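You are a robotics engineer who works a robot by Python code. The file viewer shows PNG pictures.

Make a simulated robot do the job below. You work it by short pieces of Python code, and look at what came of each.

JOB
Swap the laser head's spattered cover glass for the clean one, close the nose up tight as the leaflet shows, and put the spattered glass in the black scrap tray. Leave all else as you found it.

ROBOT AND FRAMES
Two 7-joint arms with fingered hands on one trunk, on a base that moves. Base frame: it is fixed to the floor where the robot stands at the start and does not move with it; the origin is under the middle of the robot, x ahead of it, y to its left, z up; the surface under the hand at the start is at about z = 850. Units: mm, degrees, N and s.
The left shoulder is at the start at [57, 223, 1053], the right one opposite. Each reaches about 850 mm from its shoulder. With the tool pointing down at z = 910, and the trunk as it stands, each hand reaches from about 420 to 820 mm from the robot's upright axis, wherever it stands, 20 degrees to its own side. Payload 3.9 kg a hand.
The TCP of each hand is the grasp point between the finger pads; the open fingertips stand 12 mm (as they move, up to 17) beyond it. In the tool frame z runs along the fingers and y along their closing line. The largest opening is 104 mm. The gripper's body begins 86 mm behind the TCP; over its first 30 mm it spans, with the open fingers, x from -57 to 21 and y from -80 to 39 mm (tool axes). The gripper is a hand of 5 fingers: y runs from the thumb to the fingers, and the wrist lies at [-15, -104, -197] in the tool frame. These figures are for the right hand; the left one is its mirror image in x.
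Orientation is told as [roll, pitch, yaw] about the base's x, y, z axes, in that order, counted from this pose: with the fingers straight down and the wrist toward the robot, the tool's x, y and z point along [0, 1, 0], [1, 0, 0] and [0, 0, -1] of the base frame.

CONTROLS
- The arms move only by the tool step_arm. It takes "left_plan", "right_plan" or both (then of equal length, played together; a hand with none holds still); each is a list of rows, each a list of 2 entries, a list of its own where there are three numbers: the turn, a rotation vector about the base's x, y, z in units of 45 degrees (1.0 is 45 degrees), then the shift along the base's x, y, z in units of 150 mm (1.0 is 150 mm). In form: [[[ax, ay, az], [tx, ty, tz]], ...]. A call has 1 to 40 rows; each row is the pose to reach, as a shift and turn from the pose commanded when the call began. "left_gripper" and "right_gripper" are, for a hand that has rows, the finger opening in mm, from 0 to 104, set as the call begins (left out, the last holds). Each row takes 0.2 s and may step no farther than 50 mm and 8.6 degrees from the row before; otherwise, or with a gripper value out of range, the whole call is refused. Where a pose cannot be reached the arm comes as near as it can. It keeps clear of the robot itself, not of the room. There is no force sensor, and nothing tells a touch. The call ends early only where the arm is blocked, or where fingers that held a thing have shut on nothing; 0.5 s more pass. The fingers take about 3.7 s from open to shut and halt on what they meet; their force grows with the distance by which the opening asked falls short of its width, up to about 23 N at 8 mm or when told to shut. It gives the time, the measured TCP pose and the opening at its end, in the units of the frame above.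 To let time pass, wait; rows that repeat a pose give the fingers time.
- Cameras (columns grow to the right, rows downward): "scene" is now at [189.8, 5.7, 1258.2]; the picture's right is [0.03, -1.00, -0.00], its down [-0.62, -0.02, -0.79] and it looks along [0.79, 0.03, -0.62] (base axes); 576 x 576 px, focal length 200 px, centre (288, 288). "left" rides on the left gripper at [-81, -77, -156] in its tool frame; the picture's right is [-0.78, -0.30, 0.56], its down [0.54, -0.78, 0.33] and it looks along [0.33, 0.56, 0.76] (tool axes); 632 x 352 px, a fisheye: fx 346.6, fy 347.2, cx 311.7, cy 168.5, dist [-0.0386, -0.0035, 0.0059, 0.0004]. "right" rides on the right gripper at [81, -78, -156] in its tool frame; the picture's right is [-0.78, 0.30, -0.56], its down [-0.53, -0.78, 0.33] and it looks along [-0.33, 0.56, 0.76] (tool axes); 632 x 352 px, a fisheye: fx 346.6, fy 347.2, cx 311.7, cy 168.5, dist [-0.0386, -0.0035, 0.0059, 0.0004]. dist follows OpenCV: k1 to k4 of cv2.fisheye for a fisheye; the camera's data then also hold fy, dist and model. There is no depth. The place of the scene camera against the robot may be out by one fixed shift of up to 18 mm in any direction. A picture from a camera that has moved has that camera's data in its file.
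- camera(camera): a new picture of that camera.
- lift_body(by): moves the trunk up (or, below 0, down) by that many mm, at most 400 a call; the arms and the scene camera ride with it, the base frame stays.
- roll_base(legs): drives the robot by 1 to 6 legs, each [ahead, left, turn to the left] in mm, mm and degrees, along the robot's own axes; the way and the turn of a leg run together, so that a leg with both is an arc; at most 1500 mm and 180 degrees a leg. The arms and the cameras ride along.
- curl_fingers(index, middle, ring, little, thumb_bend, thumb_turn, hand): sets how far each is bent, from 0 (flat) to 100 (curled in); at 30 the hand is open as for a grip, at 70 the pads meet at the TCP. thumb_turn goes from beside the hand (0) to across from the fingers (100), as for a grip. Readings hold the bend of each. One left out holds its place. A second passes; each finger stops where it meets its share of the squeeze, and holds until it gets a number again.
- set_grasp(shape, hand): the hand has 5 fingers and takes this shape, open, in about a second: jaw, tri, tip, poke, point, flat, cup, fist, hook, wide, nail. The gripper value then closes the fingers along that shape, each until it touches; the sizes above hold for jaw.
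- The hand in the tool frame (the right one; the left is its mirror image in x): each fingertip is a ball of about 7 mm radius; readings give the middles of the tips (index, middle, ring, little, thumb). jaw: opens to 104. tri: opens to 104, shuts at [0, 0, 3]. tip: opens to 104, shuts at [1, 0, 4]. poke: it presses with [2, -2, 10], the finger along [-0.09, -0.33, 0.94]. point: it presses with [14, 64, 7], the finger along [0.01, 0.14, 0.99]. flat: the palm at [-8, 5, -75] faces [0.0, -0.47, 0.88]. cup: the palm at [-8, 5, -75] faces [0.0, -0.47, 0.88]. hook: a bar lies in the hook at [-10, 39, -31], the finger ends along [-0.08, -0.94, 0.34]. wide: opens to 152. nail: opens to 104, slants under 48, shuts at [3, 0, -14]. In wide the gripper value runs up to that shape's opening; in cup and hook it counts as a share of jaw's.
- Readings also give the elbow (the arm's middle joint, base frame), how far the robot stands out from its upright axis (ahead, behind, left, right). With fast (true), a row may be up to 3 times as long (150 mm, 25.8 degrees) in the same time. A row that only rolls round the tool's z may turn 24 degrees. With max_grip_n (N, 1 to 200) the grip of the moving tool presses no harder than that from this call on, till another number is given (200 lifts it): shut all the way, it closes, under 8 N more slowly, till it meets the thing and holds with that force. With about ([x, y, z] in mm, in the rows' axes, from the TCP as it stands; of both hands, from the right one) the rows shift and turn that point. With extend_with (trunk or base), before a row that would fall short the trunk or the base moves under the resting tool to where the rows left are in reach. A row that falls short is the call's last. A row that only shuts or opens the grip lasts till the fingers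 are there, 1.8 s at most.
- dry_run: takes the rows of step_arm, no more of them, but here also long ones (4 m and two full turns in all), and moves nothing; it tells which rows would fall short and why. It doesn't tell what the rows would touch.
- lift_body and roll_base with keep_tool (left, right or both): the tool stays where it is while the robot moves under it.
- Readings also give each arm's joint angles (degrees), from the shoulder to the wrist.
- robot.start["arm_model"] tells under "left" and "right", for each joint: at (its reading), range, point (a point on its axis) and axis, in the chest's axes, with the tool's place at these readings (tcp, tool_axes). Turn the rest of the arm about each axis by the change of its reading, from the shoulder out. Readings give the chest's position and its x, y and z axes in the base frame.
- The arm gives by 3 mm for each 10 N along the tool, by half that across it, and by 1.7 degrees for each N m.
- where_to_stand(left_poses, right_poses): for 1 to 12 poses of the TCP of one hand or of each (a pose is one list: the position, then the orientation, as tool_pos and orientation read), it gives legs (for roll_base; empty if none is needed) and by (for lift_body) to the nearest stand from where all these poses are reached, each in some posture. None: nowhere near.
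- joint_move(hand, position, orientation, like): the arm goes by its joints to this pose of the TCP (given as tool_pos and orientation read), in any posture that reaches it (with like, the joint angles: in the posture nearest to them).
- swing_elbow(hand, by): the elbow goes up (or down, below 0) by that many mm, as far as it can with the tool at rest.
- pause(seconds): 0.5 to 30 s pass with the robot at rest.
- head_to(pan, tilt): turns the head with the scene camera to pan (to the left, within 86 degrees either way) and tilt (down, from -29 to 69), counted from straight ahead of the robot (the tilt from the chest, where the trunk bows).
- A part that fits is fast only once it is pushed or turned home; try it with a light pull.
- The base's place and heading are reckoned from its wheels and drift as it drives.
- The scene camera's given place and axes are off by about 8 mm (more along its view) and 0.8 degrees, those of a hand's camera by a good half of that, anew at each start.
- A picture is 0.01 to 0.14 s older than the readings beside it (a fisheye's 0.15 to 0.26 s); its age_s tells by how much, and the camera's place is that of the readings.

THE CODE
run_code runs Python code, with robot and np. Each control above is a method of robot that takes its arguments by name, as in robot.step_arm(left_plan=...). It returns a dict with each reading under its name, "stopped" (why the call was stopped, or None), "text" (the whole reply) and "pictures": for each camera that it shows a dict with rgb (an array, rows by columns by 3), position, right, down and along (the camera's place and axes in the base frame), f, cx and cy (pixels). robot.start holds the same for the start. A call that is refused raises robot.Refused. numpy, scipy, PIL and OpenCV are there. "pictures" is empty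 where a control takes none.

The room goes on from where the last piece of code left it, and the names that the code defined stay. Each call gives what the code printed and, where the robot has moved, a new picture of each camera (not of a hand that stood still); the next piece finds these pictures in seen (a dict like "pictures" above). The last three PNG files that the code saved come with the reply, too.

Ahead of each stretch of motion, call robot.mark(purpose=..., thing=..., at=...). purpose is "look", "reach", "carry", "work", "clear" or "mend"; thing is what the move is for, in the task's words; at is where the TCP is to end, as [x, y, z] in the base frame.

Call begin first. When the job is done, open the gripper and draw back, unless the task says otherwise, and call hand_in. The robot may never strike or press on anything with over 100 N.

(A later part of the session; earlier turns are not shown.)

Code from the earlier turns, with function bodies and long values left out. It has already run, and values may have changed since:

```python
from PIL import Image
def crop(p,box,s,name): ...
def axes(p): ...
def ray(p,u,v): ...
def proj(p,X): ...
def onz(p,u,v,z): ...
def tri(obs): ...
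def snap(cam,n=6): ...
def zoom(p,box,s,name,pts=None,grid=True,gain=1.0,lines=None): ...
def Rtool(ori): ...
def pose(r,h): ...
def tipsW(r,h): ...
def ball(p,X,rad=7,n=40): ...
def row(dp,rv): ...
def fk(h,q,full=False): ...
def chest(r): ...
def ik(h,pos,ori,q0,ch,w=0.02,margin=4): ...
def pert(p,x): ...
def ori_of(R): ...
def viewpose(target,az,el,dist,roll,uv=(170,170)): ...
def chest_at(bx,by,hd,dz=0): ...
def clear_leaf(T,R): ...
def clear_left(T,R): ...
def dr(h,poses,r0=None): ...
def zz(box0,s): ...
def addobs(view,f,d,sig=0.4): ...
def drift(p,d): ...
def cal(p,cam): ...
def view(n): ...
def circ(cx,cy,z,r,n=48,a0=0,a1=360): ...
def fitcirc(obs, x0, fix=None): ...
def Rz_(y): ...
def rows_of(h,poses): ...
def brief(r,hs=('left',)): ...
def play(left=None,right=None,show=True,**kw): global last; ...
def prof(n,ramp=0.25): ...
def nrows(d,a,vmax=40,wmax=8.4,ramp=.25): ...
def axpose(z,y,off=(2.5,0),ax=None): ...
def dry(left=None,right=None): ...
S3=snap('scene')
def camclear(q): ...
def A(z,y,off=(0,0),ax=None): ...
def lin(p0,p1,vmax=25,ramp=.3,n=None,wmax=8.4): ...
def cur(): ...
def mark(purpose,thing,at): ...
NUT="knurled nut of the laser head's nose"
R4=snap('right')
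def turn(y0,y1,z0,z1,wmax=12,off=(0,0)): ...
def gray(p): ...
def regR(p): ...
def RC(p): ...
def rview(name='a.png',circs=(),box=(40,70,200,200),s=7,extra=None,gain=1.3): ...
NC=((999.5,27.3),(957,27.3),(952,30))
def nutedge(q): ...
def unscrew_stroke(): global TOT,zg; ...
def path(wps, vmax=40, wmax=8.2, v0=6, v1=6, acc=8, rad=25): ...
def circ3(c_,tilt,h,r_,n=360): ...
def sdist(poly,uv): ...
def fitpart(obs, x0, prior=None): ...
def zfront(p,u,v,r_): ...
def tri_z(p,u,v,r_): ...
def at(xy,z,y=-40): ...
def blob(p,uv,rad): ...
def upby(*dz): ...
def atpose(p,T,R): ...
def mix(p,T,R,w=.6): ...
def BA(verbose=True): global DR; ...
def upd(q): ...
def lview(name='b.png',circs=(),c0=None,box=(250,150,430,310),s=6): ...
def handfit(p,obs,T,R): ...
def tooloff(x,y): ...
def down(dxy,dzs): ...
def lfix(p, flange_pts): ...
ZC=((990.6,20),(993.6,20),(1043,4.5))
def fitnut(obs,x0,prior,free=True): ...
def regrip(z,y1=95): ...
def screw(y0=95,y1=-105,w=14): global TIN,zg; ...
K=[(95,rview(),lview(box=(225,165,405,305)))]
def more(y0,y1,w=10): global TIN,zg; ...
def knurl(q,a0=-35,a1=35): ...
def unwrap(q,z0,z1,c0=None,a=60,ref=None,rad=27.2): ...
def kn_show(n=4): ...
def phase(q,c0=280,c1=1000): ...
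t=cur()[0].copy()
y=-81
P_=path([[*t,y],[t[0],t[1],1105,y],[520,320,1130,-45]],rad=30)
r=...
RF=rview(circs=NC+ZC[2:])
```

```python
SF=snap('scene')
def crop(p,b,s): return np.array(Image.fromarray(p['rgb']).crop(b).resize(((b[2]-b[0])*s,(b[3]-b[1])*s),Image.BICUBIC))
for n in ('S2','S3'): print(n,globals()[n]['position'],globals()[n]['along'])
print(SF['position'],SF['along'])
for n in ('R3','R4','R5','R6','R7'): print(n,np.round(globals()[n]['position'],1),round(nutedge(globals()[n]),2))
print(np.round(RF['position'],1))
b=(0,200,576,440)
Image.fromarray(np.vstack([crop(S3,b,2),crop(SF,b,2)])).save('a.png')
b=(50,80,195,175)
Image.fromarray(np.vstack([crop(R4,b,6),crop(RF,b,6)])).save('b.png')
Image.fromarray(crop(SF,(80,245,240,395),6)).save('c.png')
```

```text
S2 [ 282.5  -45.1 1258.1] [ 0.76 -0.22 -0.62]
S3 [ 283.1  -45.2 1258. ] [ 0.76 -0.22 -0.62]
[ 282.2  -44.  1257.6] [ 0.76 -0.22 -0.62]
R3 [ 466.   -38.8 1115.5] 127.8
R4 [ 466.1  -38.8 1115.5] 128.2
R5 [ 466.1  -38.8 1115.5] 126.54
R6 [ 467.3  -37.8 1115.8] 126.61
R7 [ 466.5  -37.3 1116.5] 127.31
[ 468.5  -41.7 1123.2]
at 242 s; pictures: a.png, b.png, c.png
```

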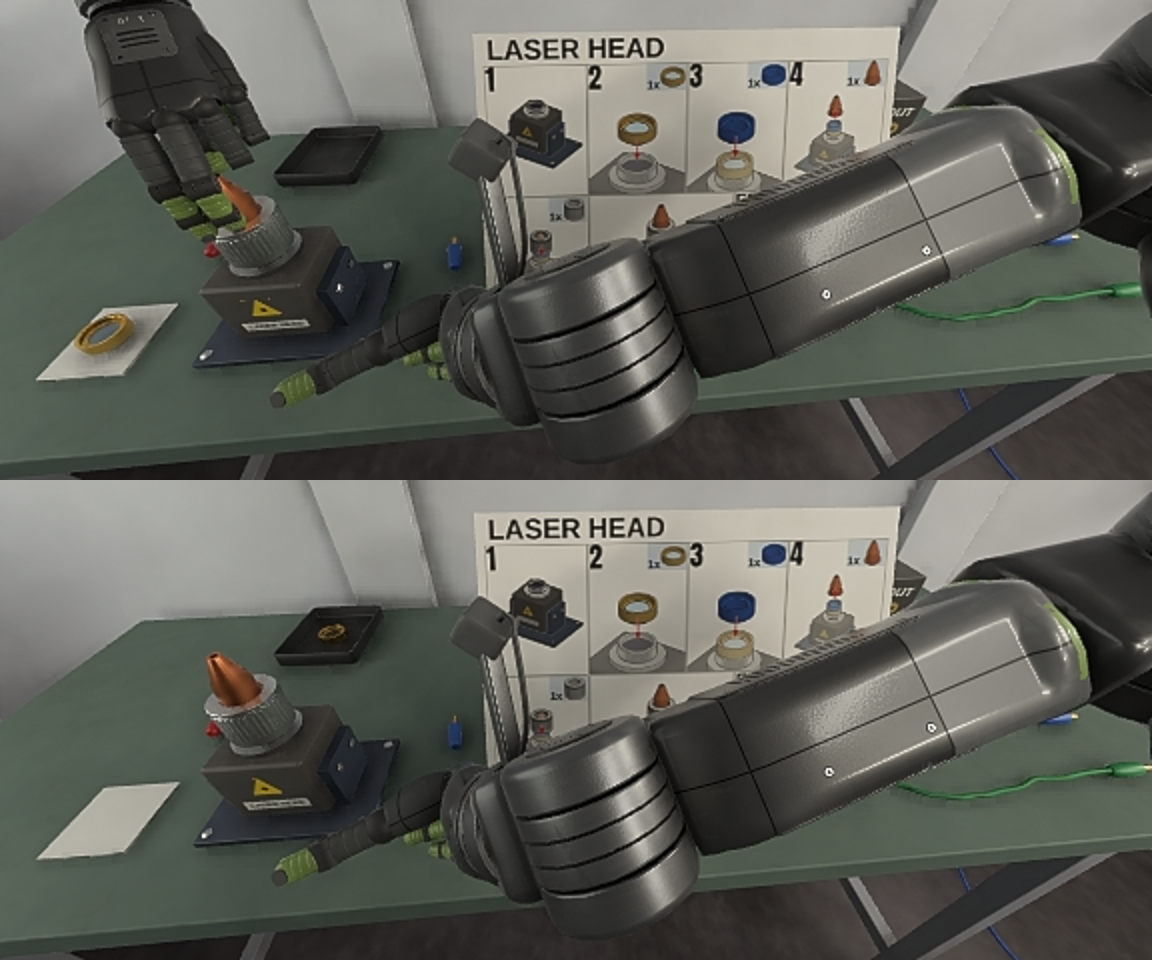

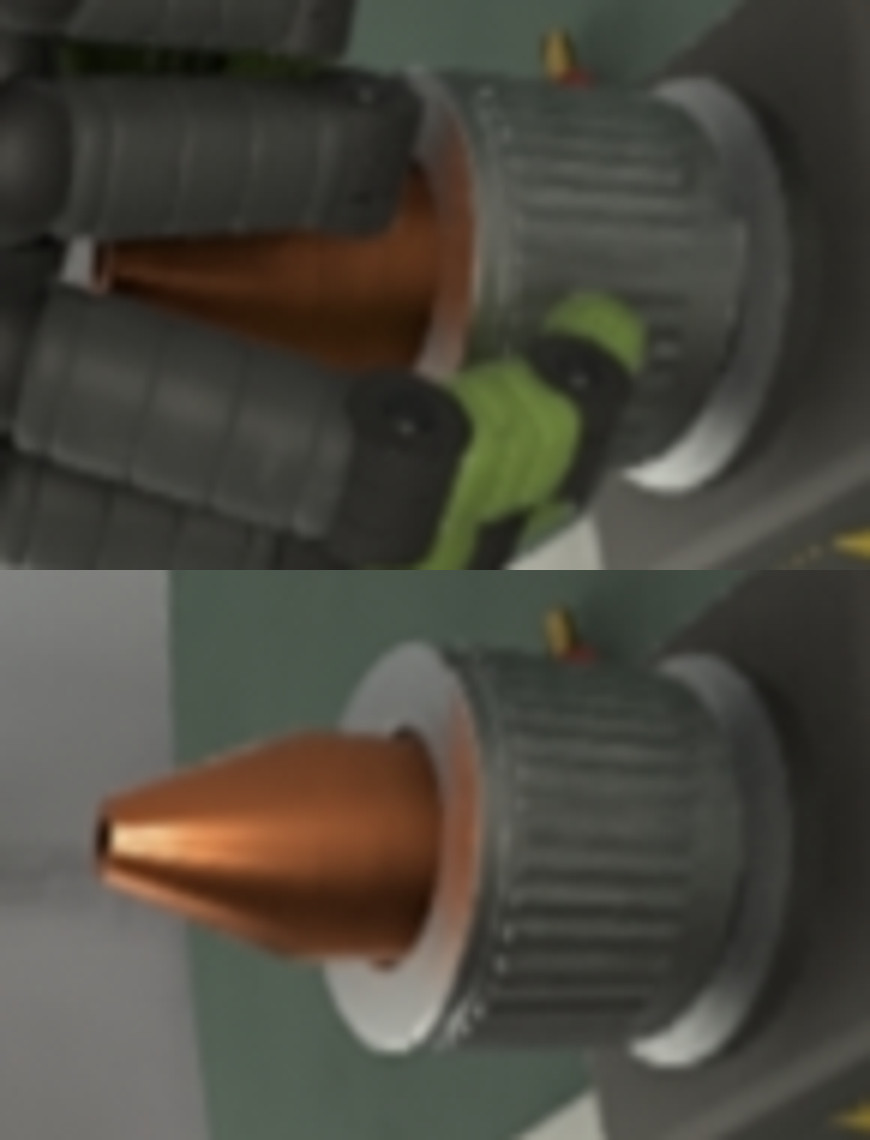

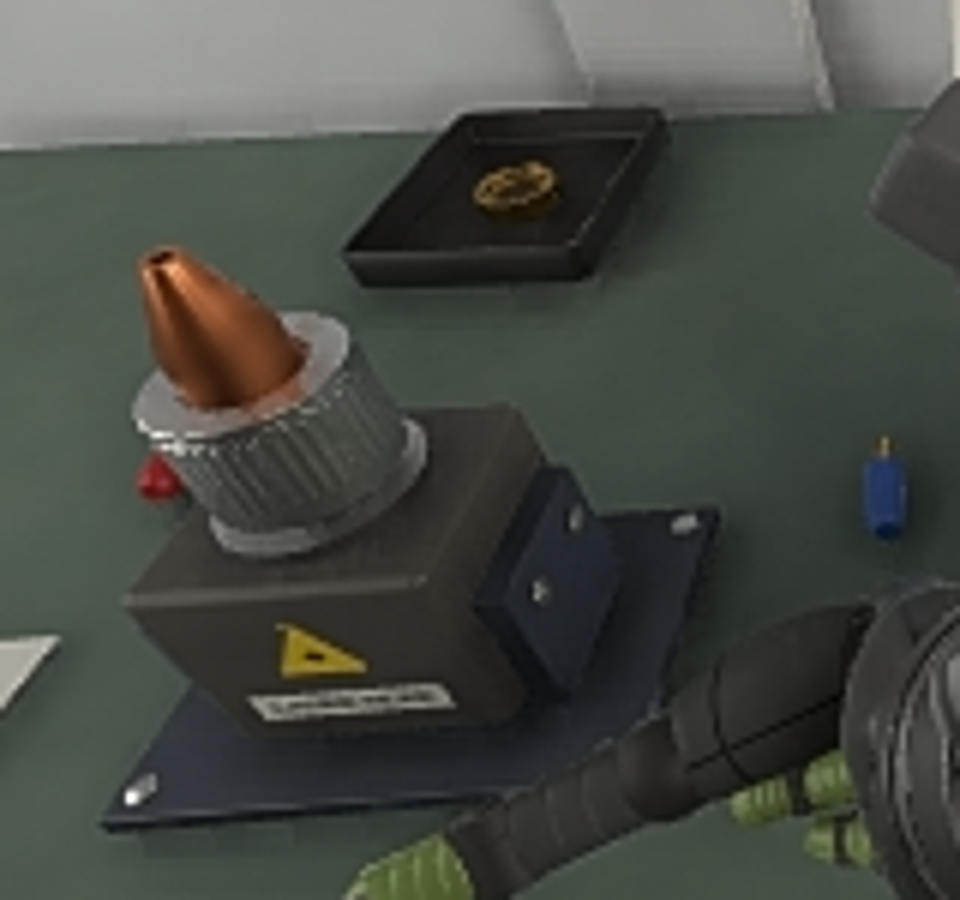

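Request:
hand_in()

```text
Handed in.
```

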